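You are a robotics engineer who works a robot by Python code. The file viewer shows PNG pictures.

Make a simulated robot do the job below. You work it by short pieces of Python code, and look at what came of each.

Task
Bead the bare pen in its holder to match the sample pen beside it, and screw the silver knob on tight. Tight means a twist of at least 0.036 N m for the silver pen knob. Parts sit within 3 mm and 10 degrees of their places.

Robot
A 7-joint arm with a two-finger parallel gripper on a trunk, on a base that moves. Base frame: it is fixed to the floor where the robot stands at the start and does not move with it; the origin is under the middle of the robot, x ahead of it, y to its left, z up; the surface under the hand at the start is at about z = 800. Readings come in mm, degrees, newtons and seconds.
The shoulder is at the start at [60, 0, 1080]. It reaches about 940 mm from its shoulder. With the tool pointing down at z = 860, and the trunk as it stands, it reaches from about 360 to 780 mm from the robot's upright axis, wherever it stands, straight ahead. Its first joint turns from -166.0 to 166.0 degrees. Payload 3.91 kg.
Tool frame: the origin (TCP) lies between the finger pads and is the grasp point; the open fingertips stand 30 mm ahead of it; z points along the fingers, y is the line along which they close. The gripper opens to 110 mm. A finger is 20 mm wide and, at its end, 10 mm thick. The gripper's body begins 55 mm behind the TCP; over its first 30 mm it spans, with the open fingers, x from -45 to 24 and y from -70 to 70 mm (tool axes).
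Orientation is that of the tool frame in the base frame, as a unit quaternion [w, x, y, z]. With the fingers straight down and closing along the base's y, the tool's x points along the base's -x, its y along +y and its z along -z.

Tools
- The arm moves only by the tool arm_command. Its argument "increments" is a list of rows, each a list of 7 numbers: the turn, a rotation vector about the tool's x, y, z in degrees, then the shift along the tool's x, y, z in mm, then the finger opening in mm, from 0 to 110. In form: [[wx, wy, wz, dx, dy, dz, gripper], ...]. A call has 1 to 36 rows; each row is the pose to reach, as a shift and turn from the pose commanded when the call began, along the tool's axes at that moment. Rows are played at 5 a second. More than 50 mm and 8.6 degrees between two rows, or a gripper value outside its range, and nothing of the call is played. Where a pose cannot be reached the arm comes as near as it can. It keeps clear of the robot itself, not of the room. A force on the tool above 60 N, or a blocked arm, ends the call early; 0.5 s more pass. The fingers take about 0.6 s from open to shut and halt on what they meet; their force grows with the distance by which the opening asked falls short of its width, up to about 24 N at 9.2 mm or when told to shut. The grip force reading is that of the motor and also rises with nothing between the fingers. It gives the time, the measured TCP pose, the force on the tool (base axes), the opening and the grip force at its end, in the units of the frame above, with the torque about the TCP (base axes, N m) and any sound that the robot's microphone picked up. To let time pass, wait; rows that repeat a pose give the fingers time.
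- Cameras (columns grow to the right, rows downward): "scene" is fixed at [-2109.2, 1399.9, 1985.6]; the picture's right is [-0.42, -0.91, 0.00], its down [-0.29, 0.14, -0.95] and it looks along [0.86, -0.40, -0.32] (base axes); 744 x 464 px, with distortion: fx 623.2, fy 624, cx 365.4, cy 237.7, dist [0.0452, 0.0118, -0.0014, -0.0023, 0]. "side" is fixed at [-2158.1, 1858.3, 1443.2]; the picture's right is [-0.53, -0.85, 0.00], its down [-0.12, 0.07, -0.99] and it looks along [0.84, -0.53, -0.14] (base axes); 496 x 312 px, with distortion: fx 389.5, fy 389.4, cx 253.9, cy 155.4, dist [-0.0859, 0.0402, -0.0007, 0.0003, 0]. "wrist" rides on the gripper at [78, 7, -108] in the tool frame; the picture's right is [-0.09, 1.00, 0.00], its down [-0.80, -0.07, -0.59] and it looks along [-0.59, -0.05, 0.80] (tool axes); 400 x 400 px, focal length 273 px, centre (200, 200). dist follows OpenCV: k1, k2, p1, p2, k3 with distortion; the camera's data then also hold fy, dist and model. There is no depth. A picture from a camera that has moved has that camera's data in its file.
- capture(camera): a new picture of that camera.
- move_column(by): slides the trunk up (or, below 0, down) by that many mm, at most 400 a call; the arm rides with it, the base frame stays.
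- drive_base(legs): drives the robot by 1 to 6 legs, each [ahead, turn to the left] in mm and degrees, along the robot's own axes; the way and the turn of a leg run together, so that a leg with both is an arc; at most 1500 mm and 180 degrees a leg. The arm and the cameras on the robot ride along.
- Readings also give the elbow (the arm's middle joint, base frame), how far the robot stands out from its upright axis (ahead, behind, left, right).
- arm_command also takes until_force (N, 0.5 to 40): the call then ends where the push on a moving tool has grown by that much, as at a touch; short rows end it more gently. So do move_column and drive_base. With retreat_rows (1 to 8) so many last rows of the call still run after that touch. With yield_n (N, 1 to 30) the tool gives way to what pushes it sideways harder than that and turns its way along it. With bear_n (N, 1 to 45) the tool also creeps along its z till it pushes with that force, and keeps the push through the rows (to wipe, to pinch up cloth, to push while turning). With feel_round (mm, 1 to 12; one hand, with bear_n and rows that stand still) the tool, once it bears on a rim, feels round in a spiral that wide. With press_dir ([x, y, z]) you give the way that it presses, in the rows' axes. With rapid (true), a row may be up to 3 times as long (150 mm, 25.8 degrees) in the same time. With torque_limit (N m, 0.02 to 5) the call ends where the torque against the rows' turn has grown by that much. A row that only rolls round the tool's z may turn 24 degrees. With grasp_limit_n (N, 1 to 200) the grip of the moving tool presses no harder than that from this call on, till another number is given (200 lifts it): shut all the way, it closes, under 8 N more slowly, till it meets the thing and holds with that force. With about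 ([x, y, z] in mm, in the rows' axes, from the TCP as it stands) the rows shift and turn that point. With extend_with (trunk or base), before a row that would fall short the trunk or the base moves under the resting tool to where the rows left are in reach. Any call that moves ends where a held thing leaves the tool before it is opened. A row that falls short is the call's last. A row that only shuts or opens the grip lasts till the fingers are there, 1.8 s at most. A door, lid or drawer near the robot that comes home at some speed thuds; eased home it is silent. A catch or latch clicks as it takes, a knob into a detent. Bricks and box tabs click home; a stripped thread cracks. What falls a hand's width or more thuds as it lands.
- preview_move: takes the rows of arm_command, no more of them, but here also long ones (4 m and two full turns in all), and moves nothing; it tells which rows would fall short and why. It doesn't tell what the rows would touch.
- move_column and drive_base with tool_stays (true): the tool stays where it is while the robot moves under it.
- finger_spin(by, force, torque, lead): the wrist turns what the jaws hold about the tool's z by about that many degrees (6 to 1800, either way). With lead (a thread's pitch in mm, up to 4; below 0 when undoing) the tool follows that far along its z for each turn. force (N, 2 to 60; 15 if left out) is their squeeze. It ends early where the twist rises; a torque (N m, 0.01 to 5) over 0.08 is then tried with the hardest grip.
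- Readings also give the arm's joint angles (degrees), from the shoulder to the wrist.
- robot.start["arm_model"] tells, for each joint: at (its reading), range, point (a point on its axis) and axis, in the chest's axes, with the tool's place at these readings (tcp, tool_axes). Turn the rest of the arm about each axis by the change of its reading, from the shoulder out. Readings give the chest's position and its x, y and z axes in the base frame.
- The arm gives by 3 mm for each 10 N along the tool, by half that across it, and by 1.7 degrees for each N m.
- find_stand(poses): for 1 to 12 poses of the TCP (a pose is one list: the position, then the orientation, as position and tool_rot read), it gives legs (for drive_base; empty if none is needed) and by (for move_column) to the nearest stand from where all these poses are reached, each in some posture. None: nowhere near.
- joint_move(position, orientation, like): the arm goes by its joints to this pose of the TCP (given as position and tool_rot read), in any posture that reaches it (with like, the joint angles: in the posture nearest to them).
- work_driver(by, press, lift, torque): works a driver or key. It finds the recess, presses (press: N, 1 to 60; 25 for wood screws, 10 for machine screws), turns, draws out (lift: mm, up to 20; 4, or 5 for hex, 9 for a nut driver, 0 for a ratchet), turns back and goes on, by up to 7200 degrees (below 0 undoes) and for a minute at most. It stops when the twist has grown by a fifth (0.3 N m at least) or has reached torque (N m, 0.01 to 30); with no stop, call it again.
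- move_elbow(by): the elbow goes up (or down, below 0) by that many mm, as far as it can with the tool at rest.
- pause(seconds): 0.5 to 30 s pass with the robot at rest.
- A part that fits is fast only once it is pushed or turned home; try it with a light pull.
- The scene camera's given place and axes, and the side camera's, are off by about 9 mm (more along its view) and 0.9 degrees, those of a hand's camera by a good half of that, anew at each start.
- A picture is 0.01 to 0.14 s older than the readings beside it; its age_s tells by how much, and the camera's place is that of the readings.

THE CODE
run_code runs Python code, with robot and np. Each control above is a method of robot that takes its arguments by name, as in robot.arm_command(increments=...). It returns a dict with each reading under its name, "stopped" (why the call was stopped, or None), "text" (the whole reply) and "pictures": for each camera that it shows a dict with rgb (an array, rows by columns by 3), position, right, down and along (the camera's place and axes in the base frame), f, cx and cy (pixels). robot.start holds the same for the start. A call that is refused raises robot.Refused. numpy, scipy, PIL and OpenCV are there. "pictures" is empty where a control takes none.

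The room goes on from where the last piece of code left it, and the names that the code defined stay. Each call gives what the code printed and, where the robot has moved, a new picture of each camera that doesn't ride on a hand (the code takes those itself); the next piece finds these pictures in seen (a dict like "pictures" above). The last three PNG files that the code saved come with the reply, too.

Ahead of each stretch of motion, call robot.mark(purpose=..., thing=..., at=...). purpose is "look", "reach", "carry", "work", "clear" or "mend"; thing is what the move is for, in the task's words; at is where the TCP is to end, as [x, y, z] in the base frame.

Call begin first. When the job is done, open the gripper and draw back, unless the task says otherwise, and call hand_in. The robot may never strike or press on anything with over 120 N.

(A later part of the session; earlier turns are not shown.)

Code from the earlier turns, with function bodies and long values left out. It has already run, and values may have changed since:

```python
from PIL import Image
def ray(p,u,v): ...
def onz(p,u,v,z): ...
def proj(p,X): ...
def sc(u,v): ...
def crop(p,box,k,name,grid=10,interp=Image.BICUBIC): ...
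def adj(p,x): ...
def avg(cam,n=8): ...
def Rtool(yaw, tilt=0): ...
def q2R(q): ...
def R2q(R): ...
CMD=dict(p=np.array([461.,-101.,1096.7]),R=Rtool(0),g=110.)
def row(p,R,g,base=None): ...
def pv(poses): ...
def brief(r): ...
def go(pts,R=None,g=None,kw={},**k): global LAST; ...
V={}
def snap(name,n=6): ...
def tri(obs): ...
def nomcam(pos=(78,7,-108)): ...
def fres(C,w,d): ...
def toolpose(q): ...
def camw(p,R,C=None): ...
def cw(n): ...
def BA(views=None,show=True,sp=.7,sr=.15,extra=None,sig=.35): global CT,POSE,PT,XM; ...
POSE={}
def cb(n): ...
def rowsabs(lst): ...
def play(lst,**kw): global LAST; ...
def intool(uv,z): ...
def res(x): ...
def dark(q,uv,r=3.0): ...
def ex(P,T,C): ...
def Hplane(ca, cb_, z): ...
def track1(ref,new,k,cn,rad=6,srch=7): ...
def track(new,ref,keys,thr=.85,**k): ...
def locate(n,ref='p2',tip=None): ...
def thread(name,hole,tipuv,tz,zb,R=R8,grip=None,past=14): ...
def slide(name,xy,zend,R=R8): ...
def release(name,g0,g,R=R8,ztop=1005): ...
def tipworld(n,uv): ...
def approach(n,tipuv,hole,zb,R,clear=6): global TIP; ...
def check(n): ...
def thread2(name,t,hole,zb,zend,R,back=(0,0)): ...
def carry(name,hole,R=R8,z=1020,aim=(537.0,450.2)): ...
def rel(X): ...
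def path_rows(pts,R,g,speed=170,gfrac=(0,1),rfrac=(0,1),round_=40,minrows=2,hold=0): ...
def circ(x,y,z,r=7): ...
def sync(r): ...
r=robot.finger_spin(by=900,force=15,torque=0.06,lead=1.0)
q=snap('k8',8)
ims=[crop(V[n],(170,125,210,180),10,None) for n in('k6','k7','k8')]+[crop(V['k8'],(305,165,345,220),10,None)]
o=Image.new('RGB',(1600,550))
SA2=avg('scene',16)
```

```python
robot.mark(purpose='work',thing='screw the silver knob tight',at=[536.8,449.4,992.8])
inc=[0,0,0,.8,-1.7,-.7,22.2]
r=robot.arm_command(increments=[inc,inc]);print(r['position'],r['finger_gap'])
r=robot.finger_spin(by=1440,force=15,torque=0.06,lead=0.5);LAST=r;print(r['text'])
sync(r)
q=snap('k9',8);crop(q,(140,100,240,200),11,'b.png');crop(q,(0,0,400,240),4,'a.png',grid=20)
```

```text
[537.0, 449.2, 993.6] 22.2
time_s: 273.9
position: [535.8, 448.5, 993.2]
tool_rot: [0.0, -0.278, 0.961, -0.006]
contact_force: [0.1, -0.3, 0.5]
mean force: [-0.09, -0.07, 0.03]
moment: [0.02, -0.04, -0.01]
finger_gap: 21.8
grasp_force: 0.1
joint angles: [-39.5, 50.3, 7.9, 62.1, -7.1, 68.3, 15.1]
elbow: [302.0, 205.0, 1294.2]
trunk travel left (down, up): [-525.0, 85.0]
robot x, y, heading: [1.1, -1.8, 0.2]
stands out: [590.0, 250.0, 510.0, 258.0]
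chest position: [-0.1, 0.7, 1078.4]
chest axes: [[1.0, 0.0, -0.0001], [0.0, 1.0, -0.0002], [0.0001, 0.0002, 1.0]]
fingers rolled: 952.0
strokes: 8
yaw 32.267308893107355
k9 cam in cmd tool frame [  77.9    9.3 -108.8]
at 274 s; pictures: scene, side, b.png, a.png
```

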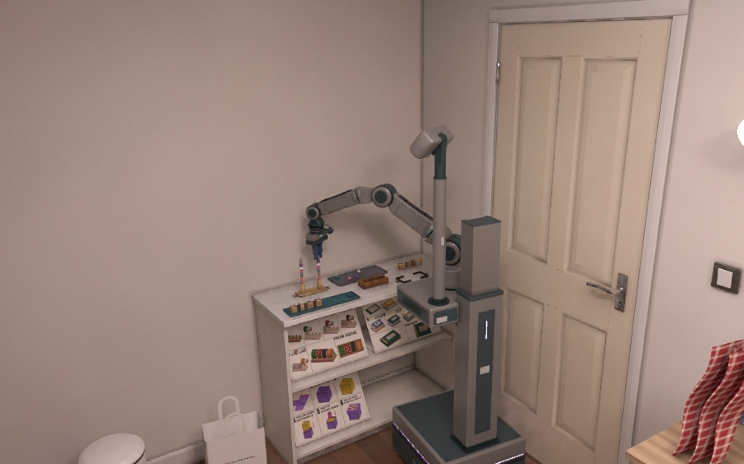

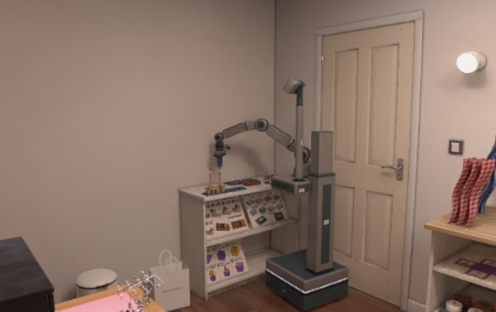

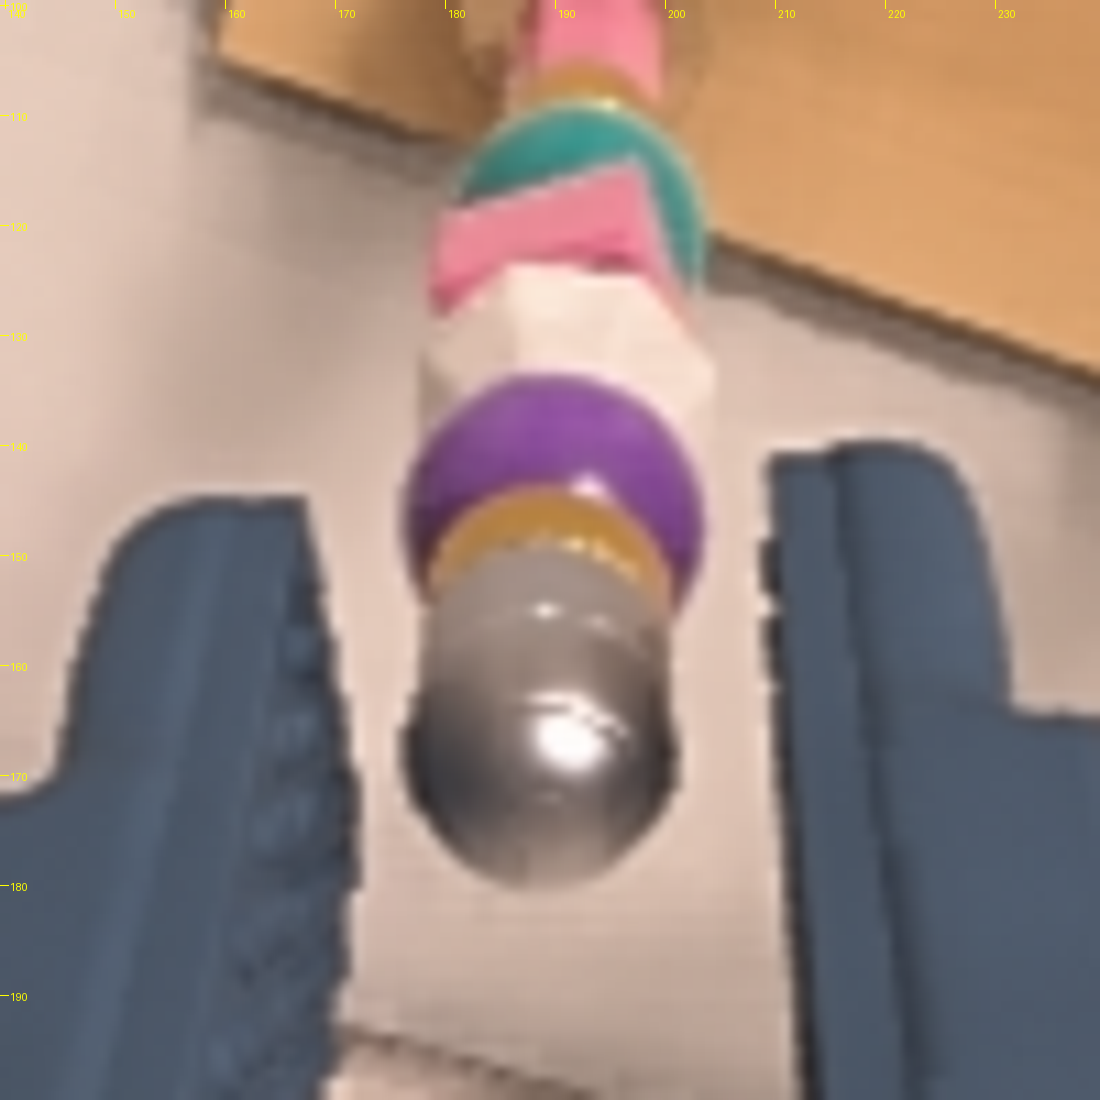

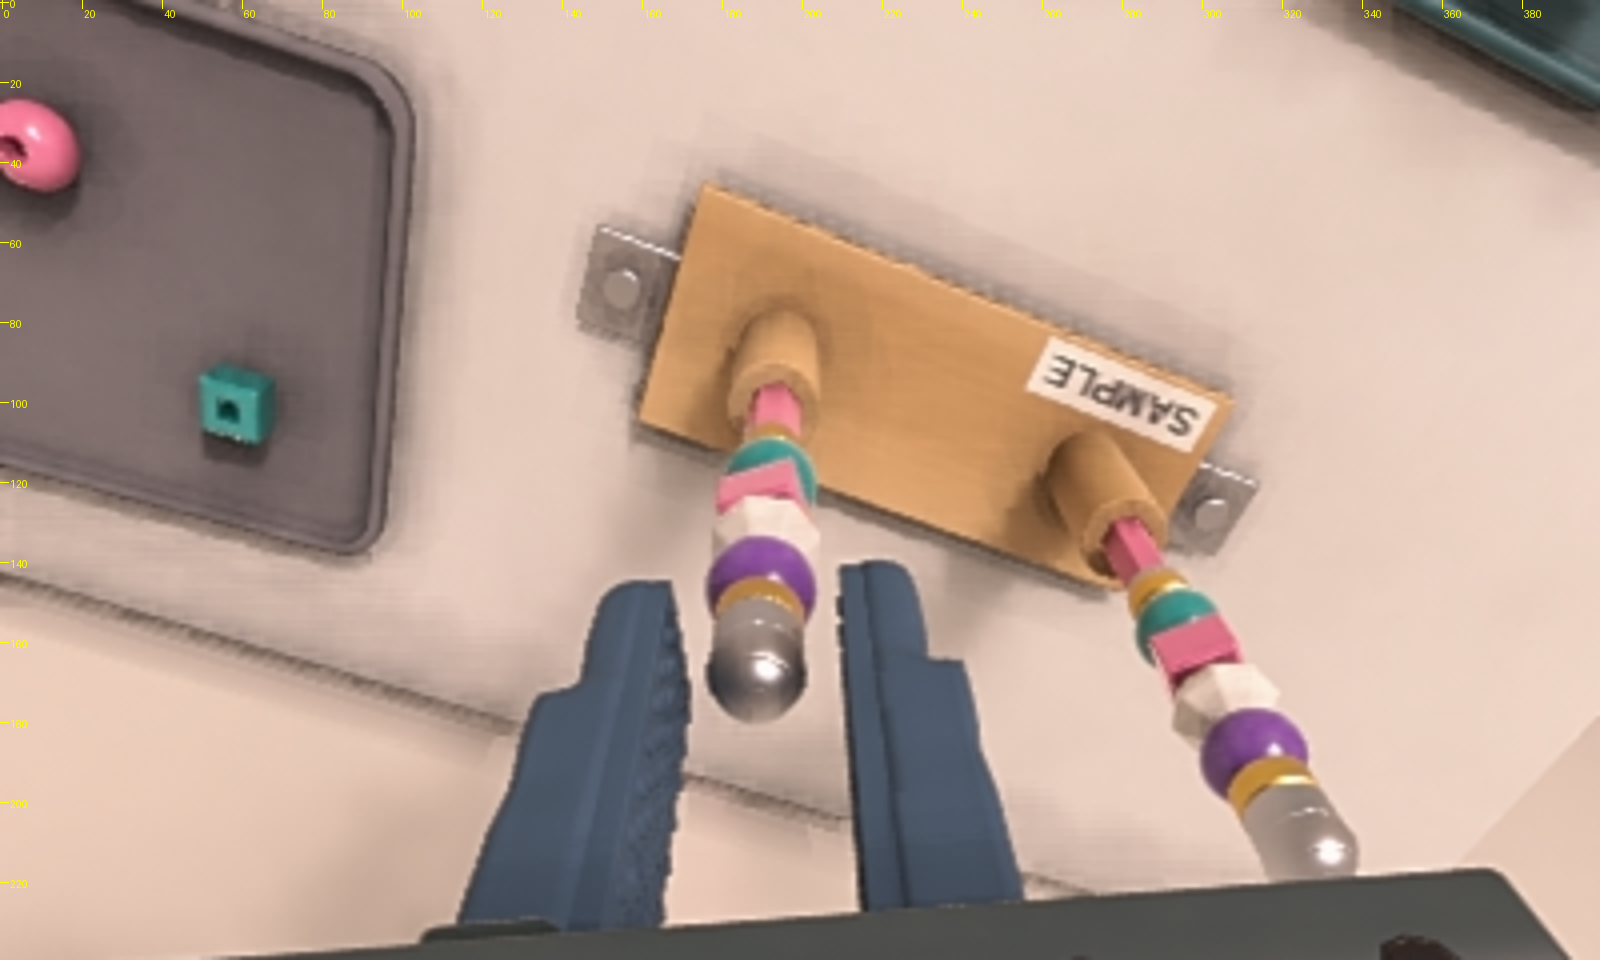

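```python
print({k:v for k,v in r.items() if k not in('pictures','text')})
locate('k9');print(POSE['k9'][0],(POSE['k9'][1]*Rtool(32).inv()).as_rotvec(degrees=True).round(2).tolist())
f=V['k9']['f32'];vs=np.arange(138,154);print([(int(v),int((f[v,188:191].mean(0))[0]-(f[v,188:191].mean(0))[2])) for v in vs])
print(onz(cb('k9'),188.6,167.9,971))
```

```text
{'stopped': None, 'time_s': 273.9, 'position': [535.8, 448.5, 993.2], 'tool_rot': [0.0, -0.278, 0.961, -0.006], 'contact_force': [0.1, -0.3, 0.5], 'mean force': [-0.09, -0.07, 0.03], 'moment': [0.02, -0.04, -0.01], 'finger_gap': 21.8, 'grasp_force': 0.1, 'joint angles': [-39.5, 50.3, 7.9, 62.1, -7.1, 68.3, 15.1], 'elbow': [302.0, 205.0, 1294.2], 'trunk travel left (down, up)': [-525.0, 85.0], 'robot x, y, heading': [1.1, -1.8, 0.2], 'stands out': [590.0, 250.0, 510.0, 258.0], 'chest position': [-0.1, 0.7, 1078.4], 'chest axes': [[1.0, 0.0, -0.0001], [0.0, 1.0, -0.0002], [0.0001, 0.0002, 1.0]], 'fingers rolled': 952.0, 'strokes': 8}
k9 ['scrA', 'scrB', 'lab1', 'lab2', 'lab3', 'lab4', 'plB'] pose-cmd [-0.4  0.  -0.7] rms 0.39 tip in tool [-0.92, -0.3, 26.1] px [189.4 162.8]
[535.4 448.5 992.5] [-0.51, -0.1, 0.3]
[(138, -15), (139, -15), (140, -15), (141, -15), (142, -8), (143, 14), (144, 56), (145, 95), (146, 115), (147, 114), (148, 93), (149, 60), (150, 36), (151, 27), (152, 26), (153, 26)]
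[537.2 448.5 971. ]
at 274 s; pictures: none, as the robot has not moved
```

```python
robot.mark(purpose='work',thing='screw the silver knob tight',at=[536.8,449.2,992.6])
Rn=POSE['k9'][1];w=Rn.inv().apply([.5,.1,0]);s=Rn.inv().apply([1.4,.6,.3])
inc=list(w)+list(s)+[21.8]
r=robot.arm_command(increments=[inc,inc]);print(r['position'],r['finger_gap'])
r=robot.finger_spin(by=240,force=15,torque=0.06,lead=0.5);LAST=r;print(r['text']);print(r['stopped'])
sync(r)
q=snap('k10',8);crop(q,(140,100,240,200),11,'b.png')
```

```text
[536.4, 449.2, 992.4] 21.8
time_s: 297.5
position: [536.5, 448.6, 990.4]
tool_rot: [0.0, 0.009, 1.0, -0.003]
contact_force: [-0.8, 0.2, 0.0]
mean force: [0.48, -0.3, -0.03]
moment: [-0.02, 0.0, 0.02]
finger_gap: 22.3
grasp_force: 0.1
joint angles: [-42.9, 50.3, 1.1, 62.1, -1.3, 67.8, 45.1]
elbow: [291.4, 215.6, 1294.1]
trunk travel left (down, up): [-525.0, 85.0]
robot x, y, heading: [1.1, -1.8, 0.2]
stands out: [590.0, 250.0, 506.0, 258.0]
chest position: [-0.1, 0.7, 1078.4]
chest axes: [[1.0, 0.0001, -0.0001], [-0.0001, 1.0, -0.0003], [0.0001, 0.0003, 1.0]]
fingers rolled: 199.0
strokes: 4
stopped: the twist at the wrist rose to the torque asked for
the twist at the wrist rose to the torque asked for
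yaw -1.0312869065105728
k10 cam in cmd tool frame [  78.9    8.  -109.6]
at 298 s; pictures: scene, side, b.png
```

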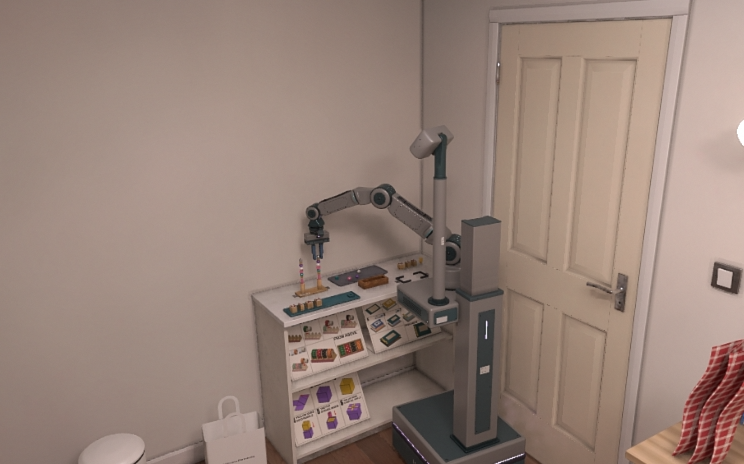

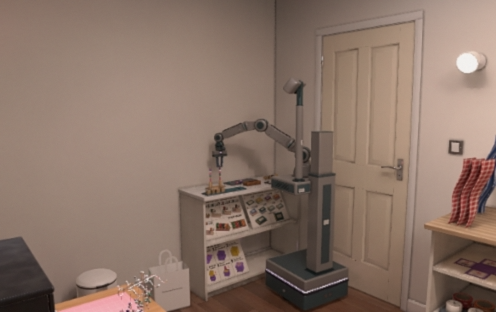

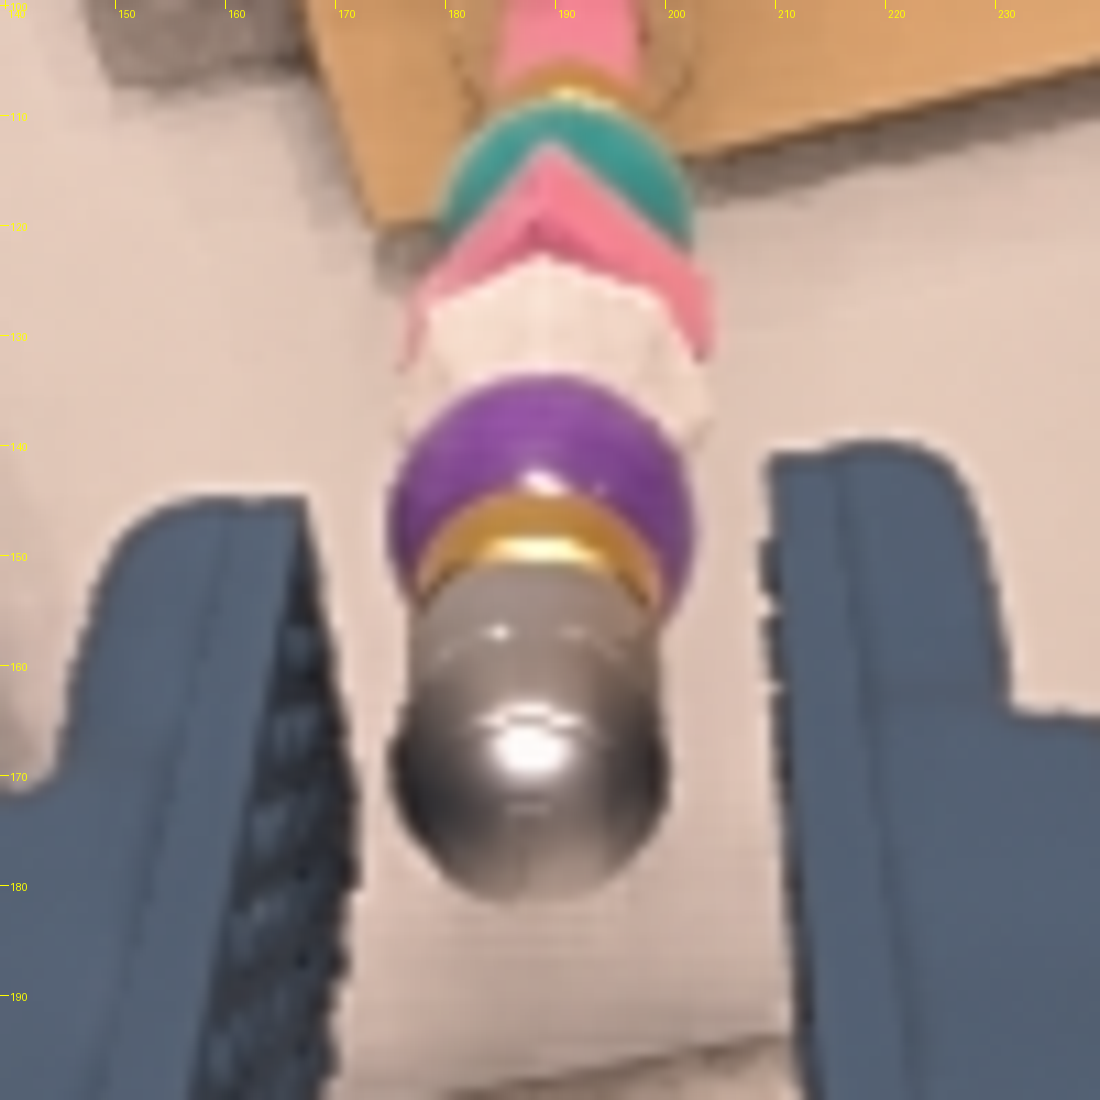

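```python
P=CMD['p'].copy()
robot.mark(purpose='clear',thing='beaded pen with its silver knob',at=[500,445,1075])
r=go([[P[0],P[1],1045],[500,445,1075]],CMD['R'],80,speed=110,round_=25)
q=snap('end',10);crop(q,(130,60,370,220),6,'a.png',grid=20);crop(q,(0,0,400,240),4,'c.png',grid=20)
SA3=avg('scene',16);crop(SA3,(290,245,392,300),14,'b.png')
```

```text
t 299.2 stop None pos [499.5, 444.6, 1073.2] cmd [ 500.  445. 1075.] rot err [-0.12, -0.34, -0.11] F [0.2, 0.3, 1.5] M [-0.01, 0.03, -0.01] gap 80.1 gf 0.2
end cam in cmd tool frame [  77.6    8.4 -106.1]
at 299 s; pictures: scene, side, a.png, c.png, b.png
```

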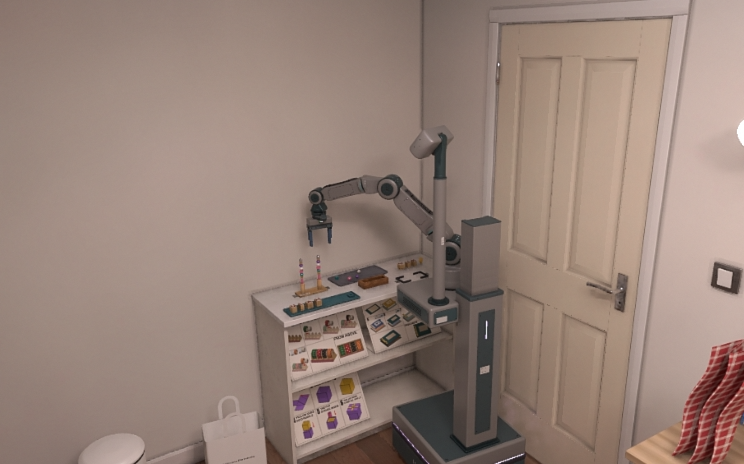

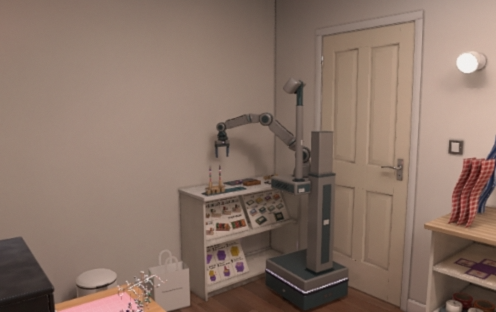

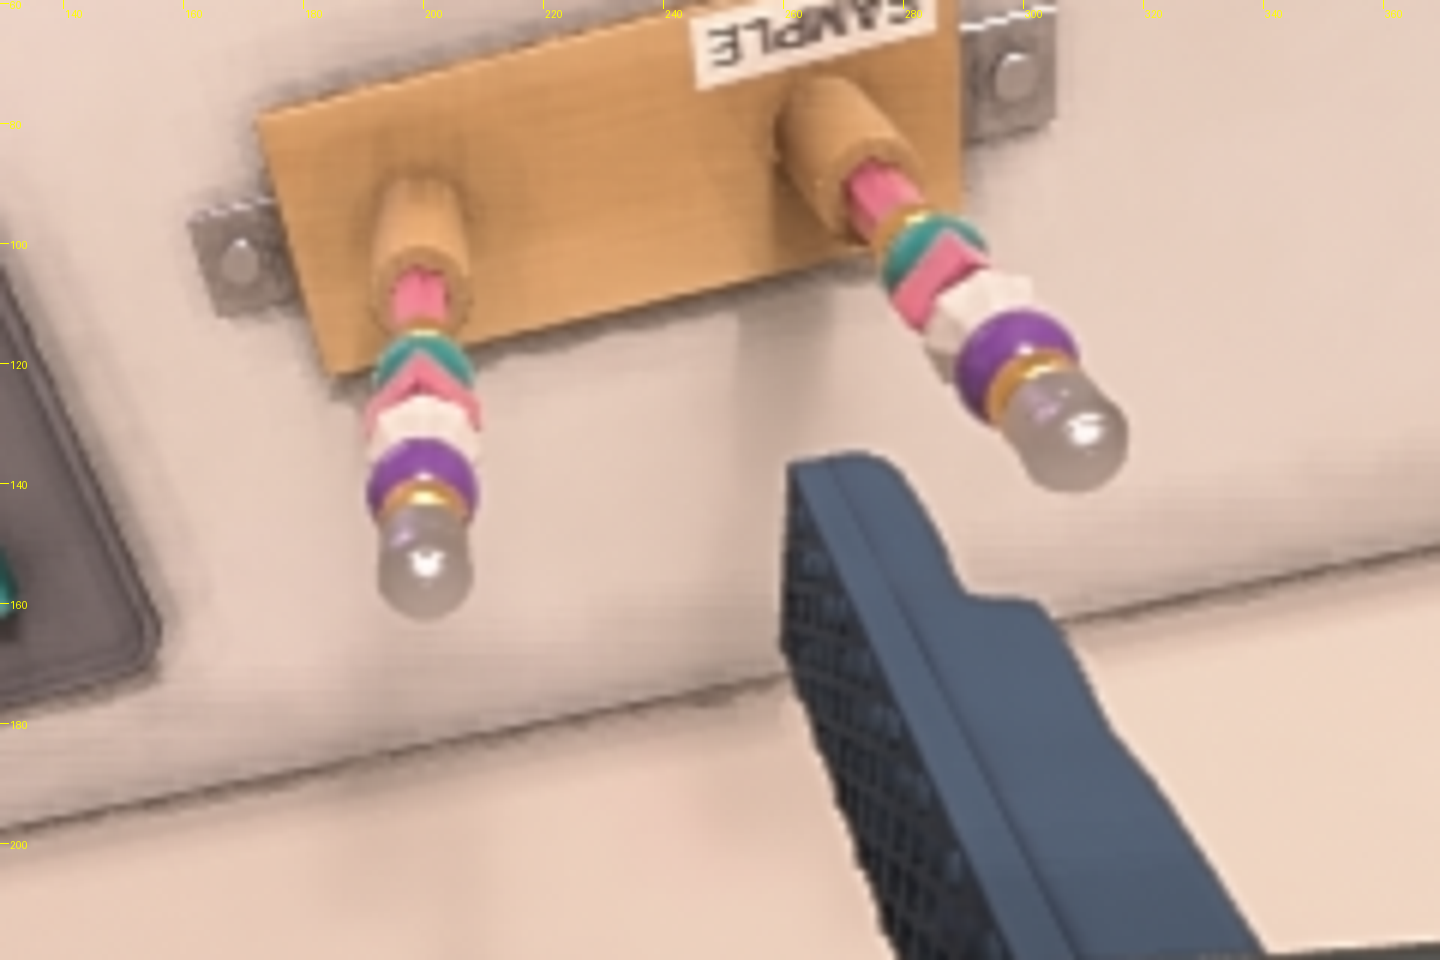

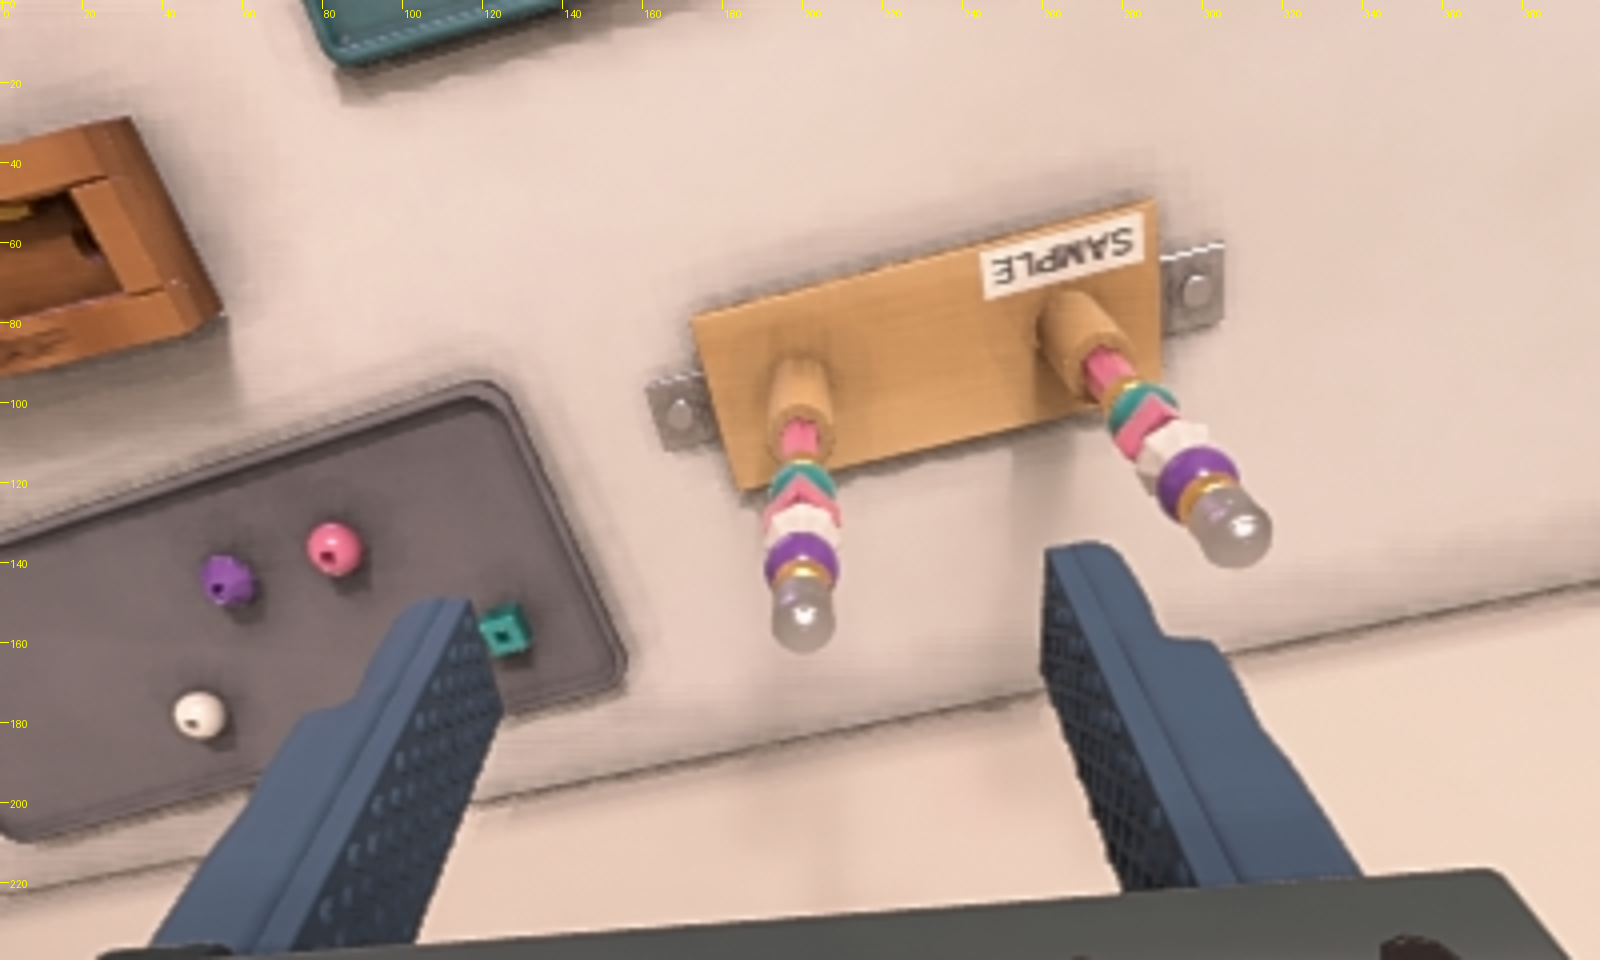

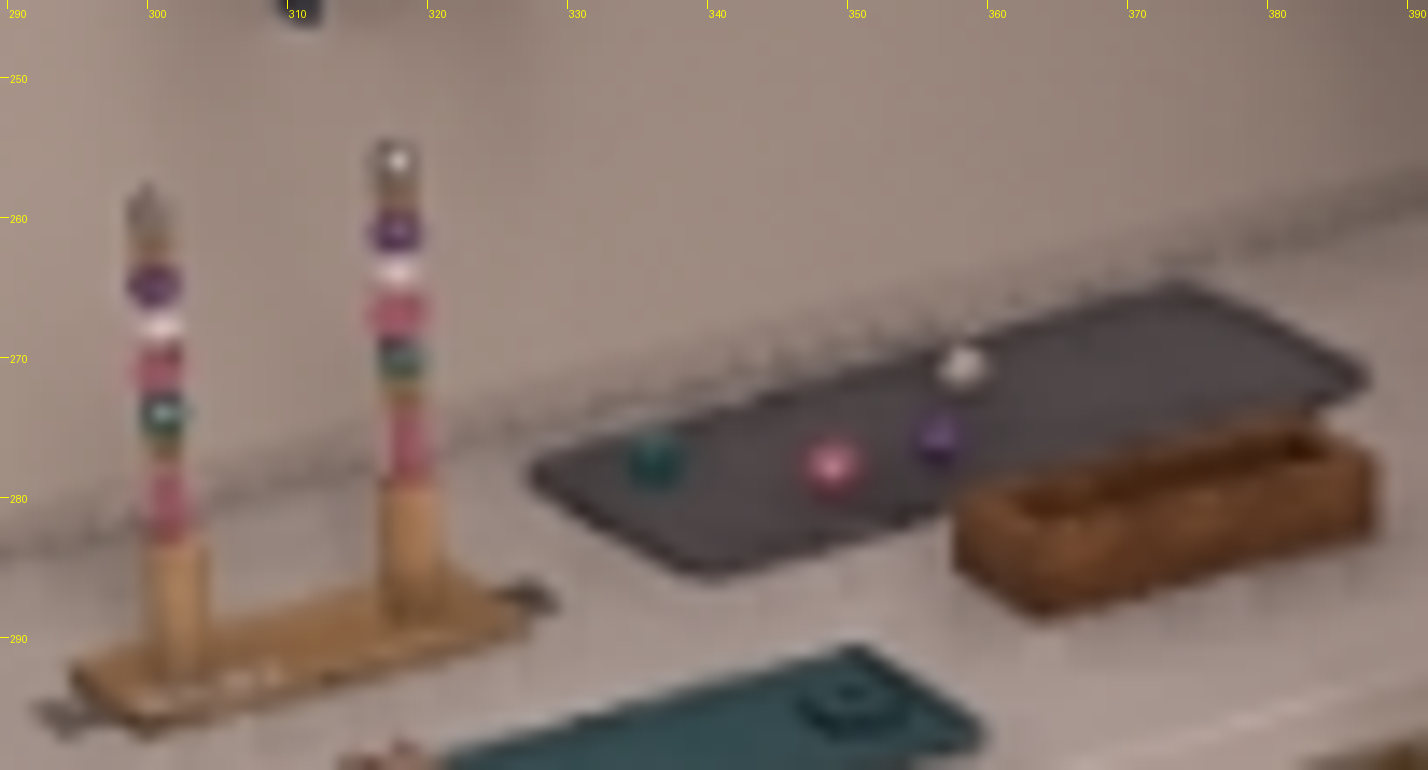

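Request:
hand_in()

```text
Handed in.
```

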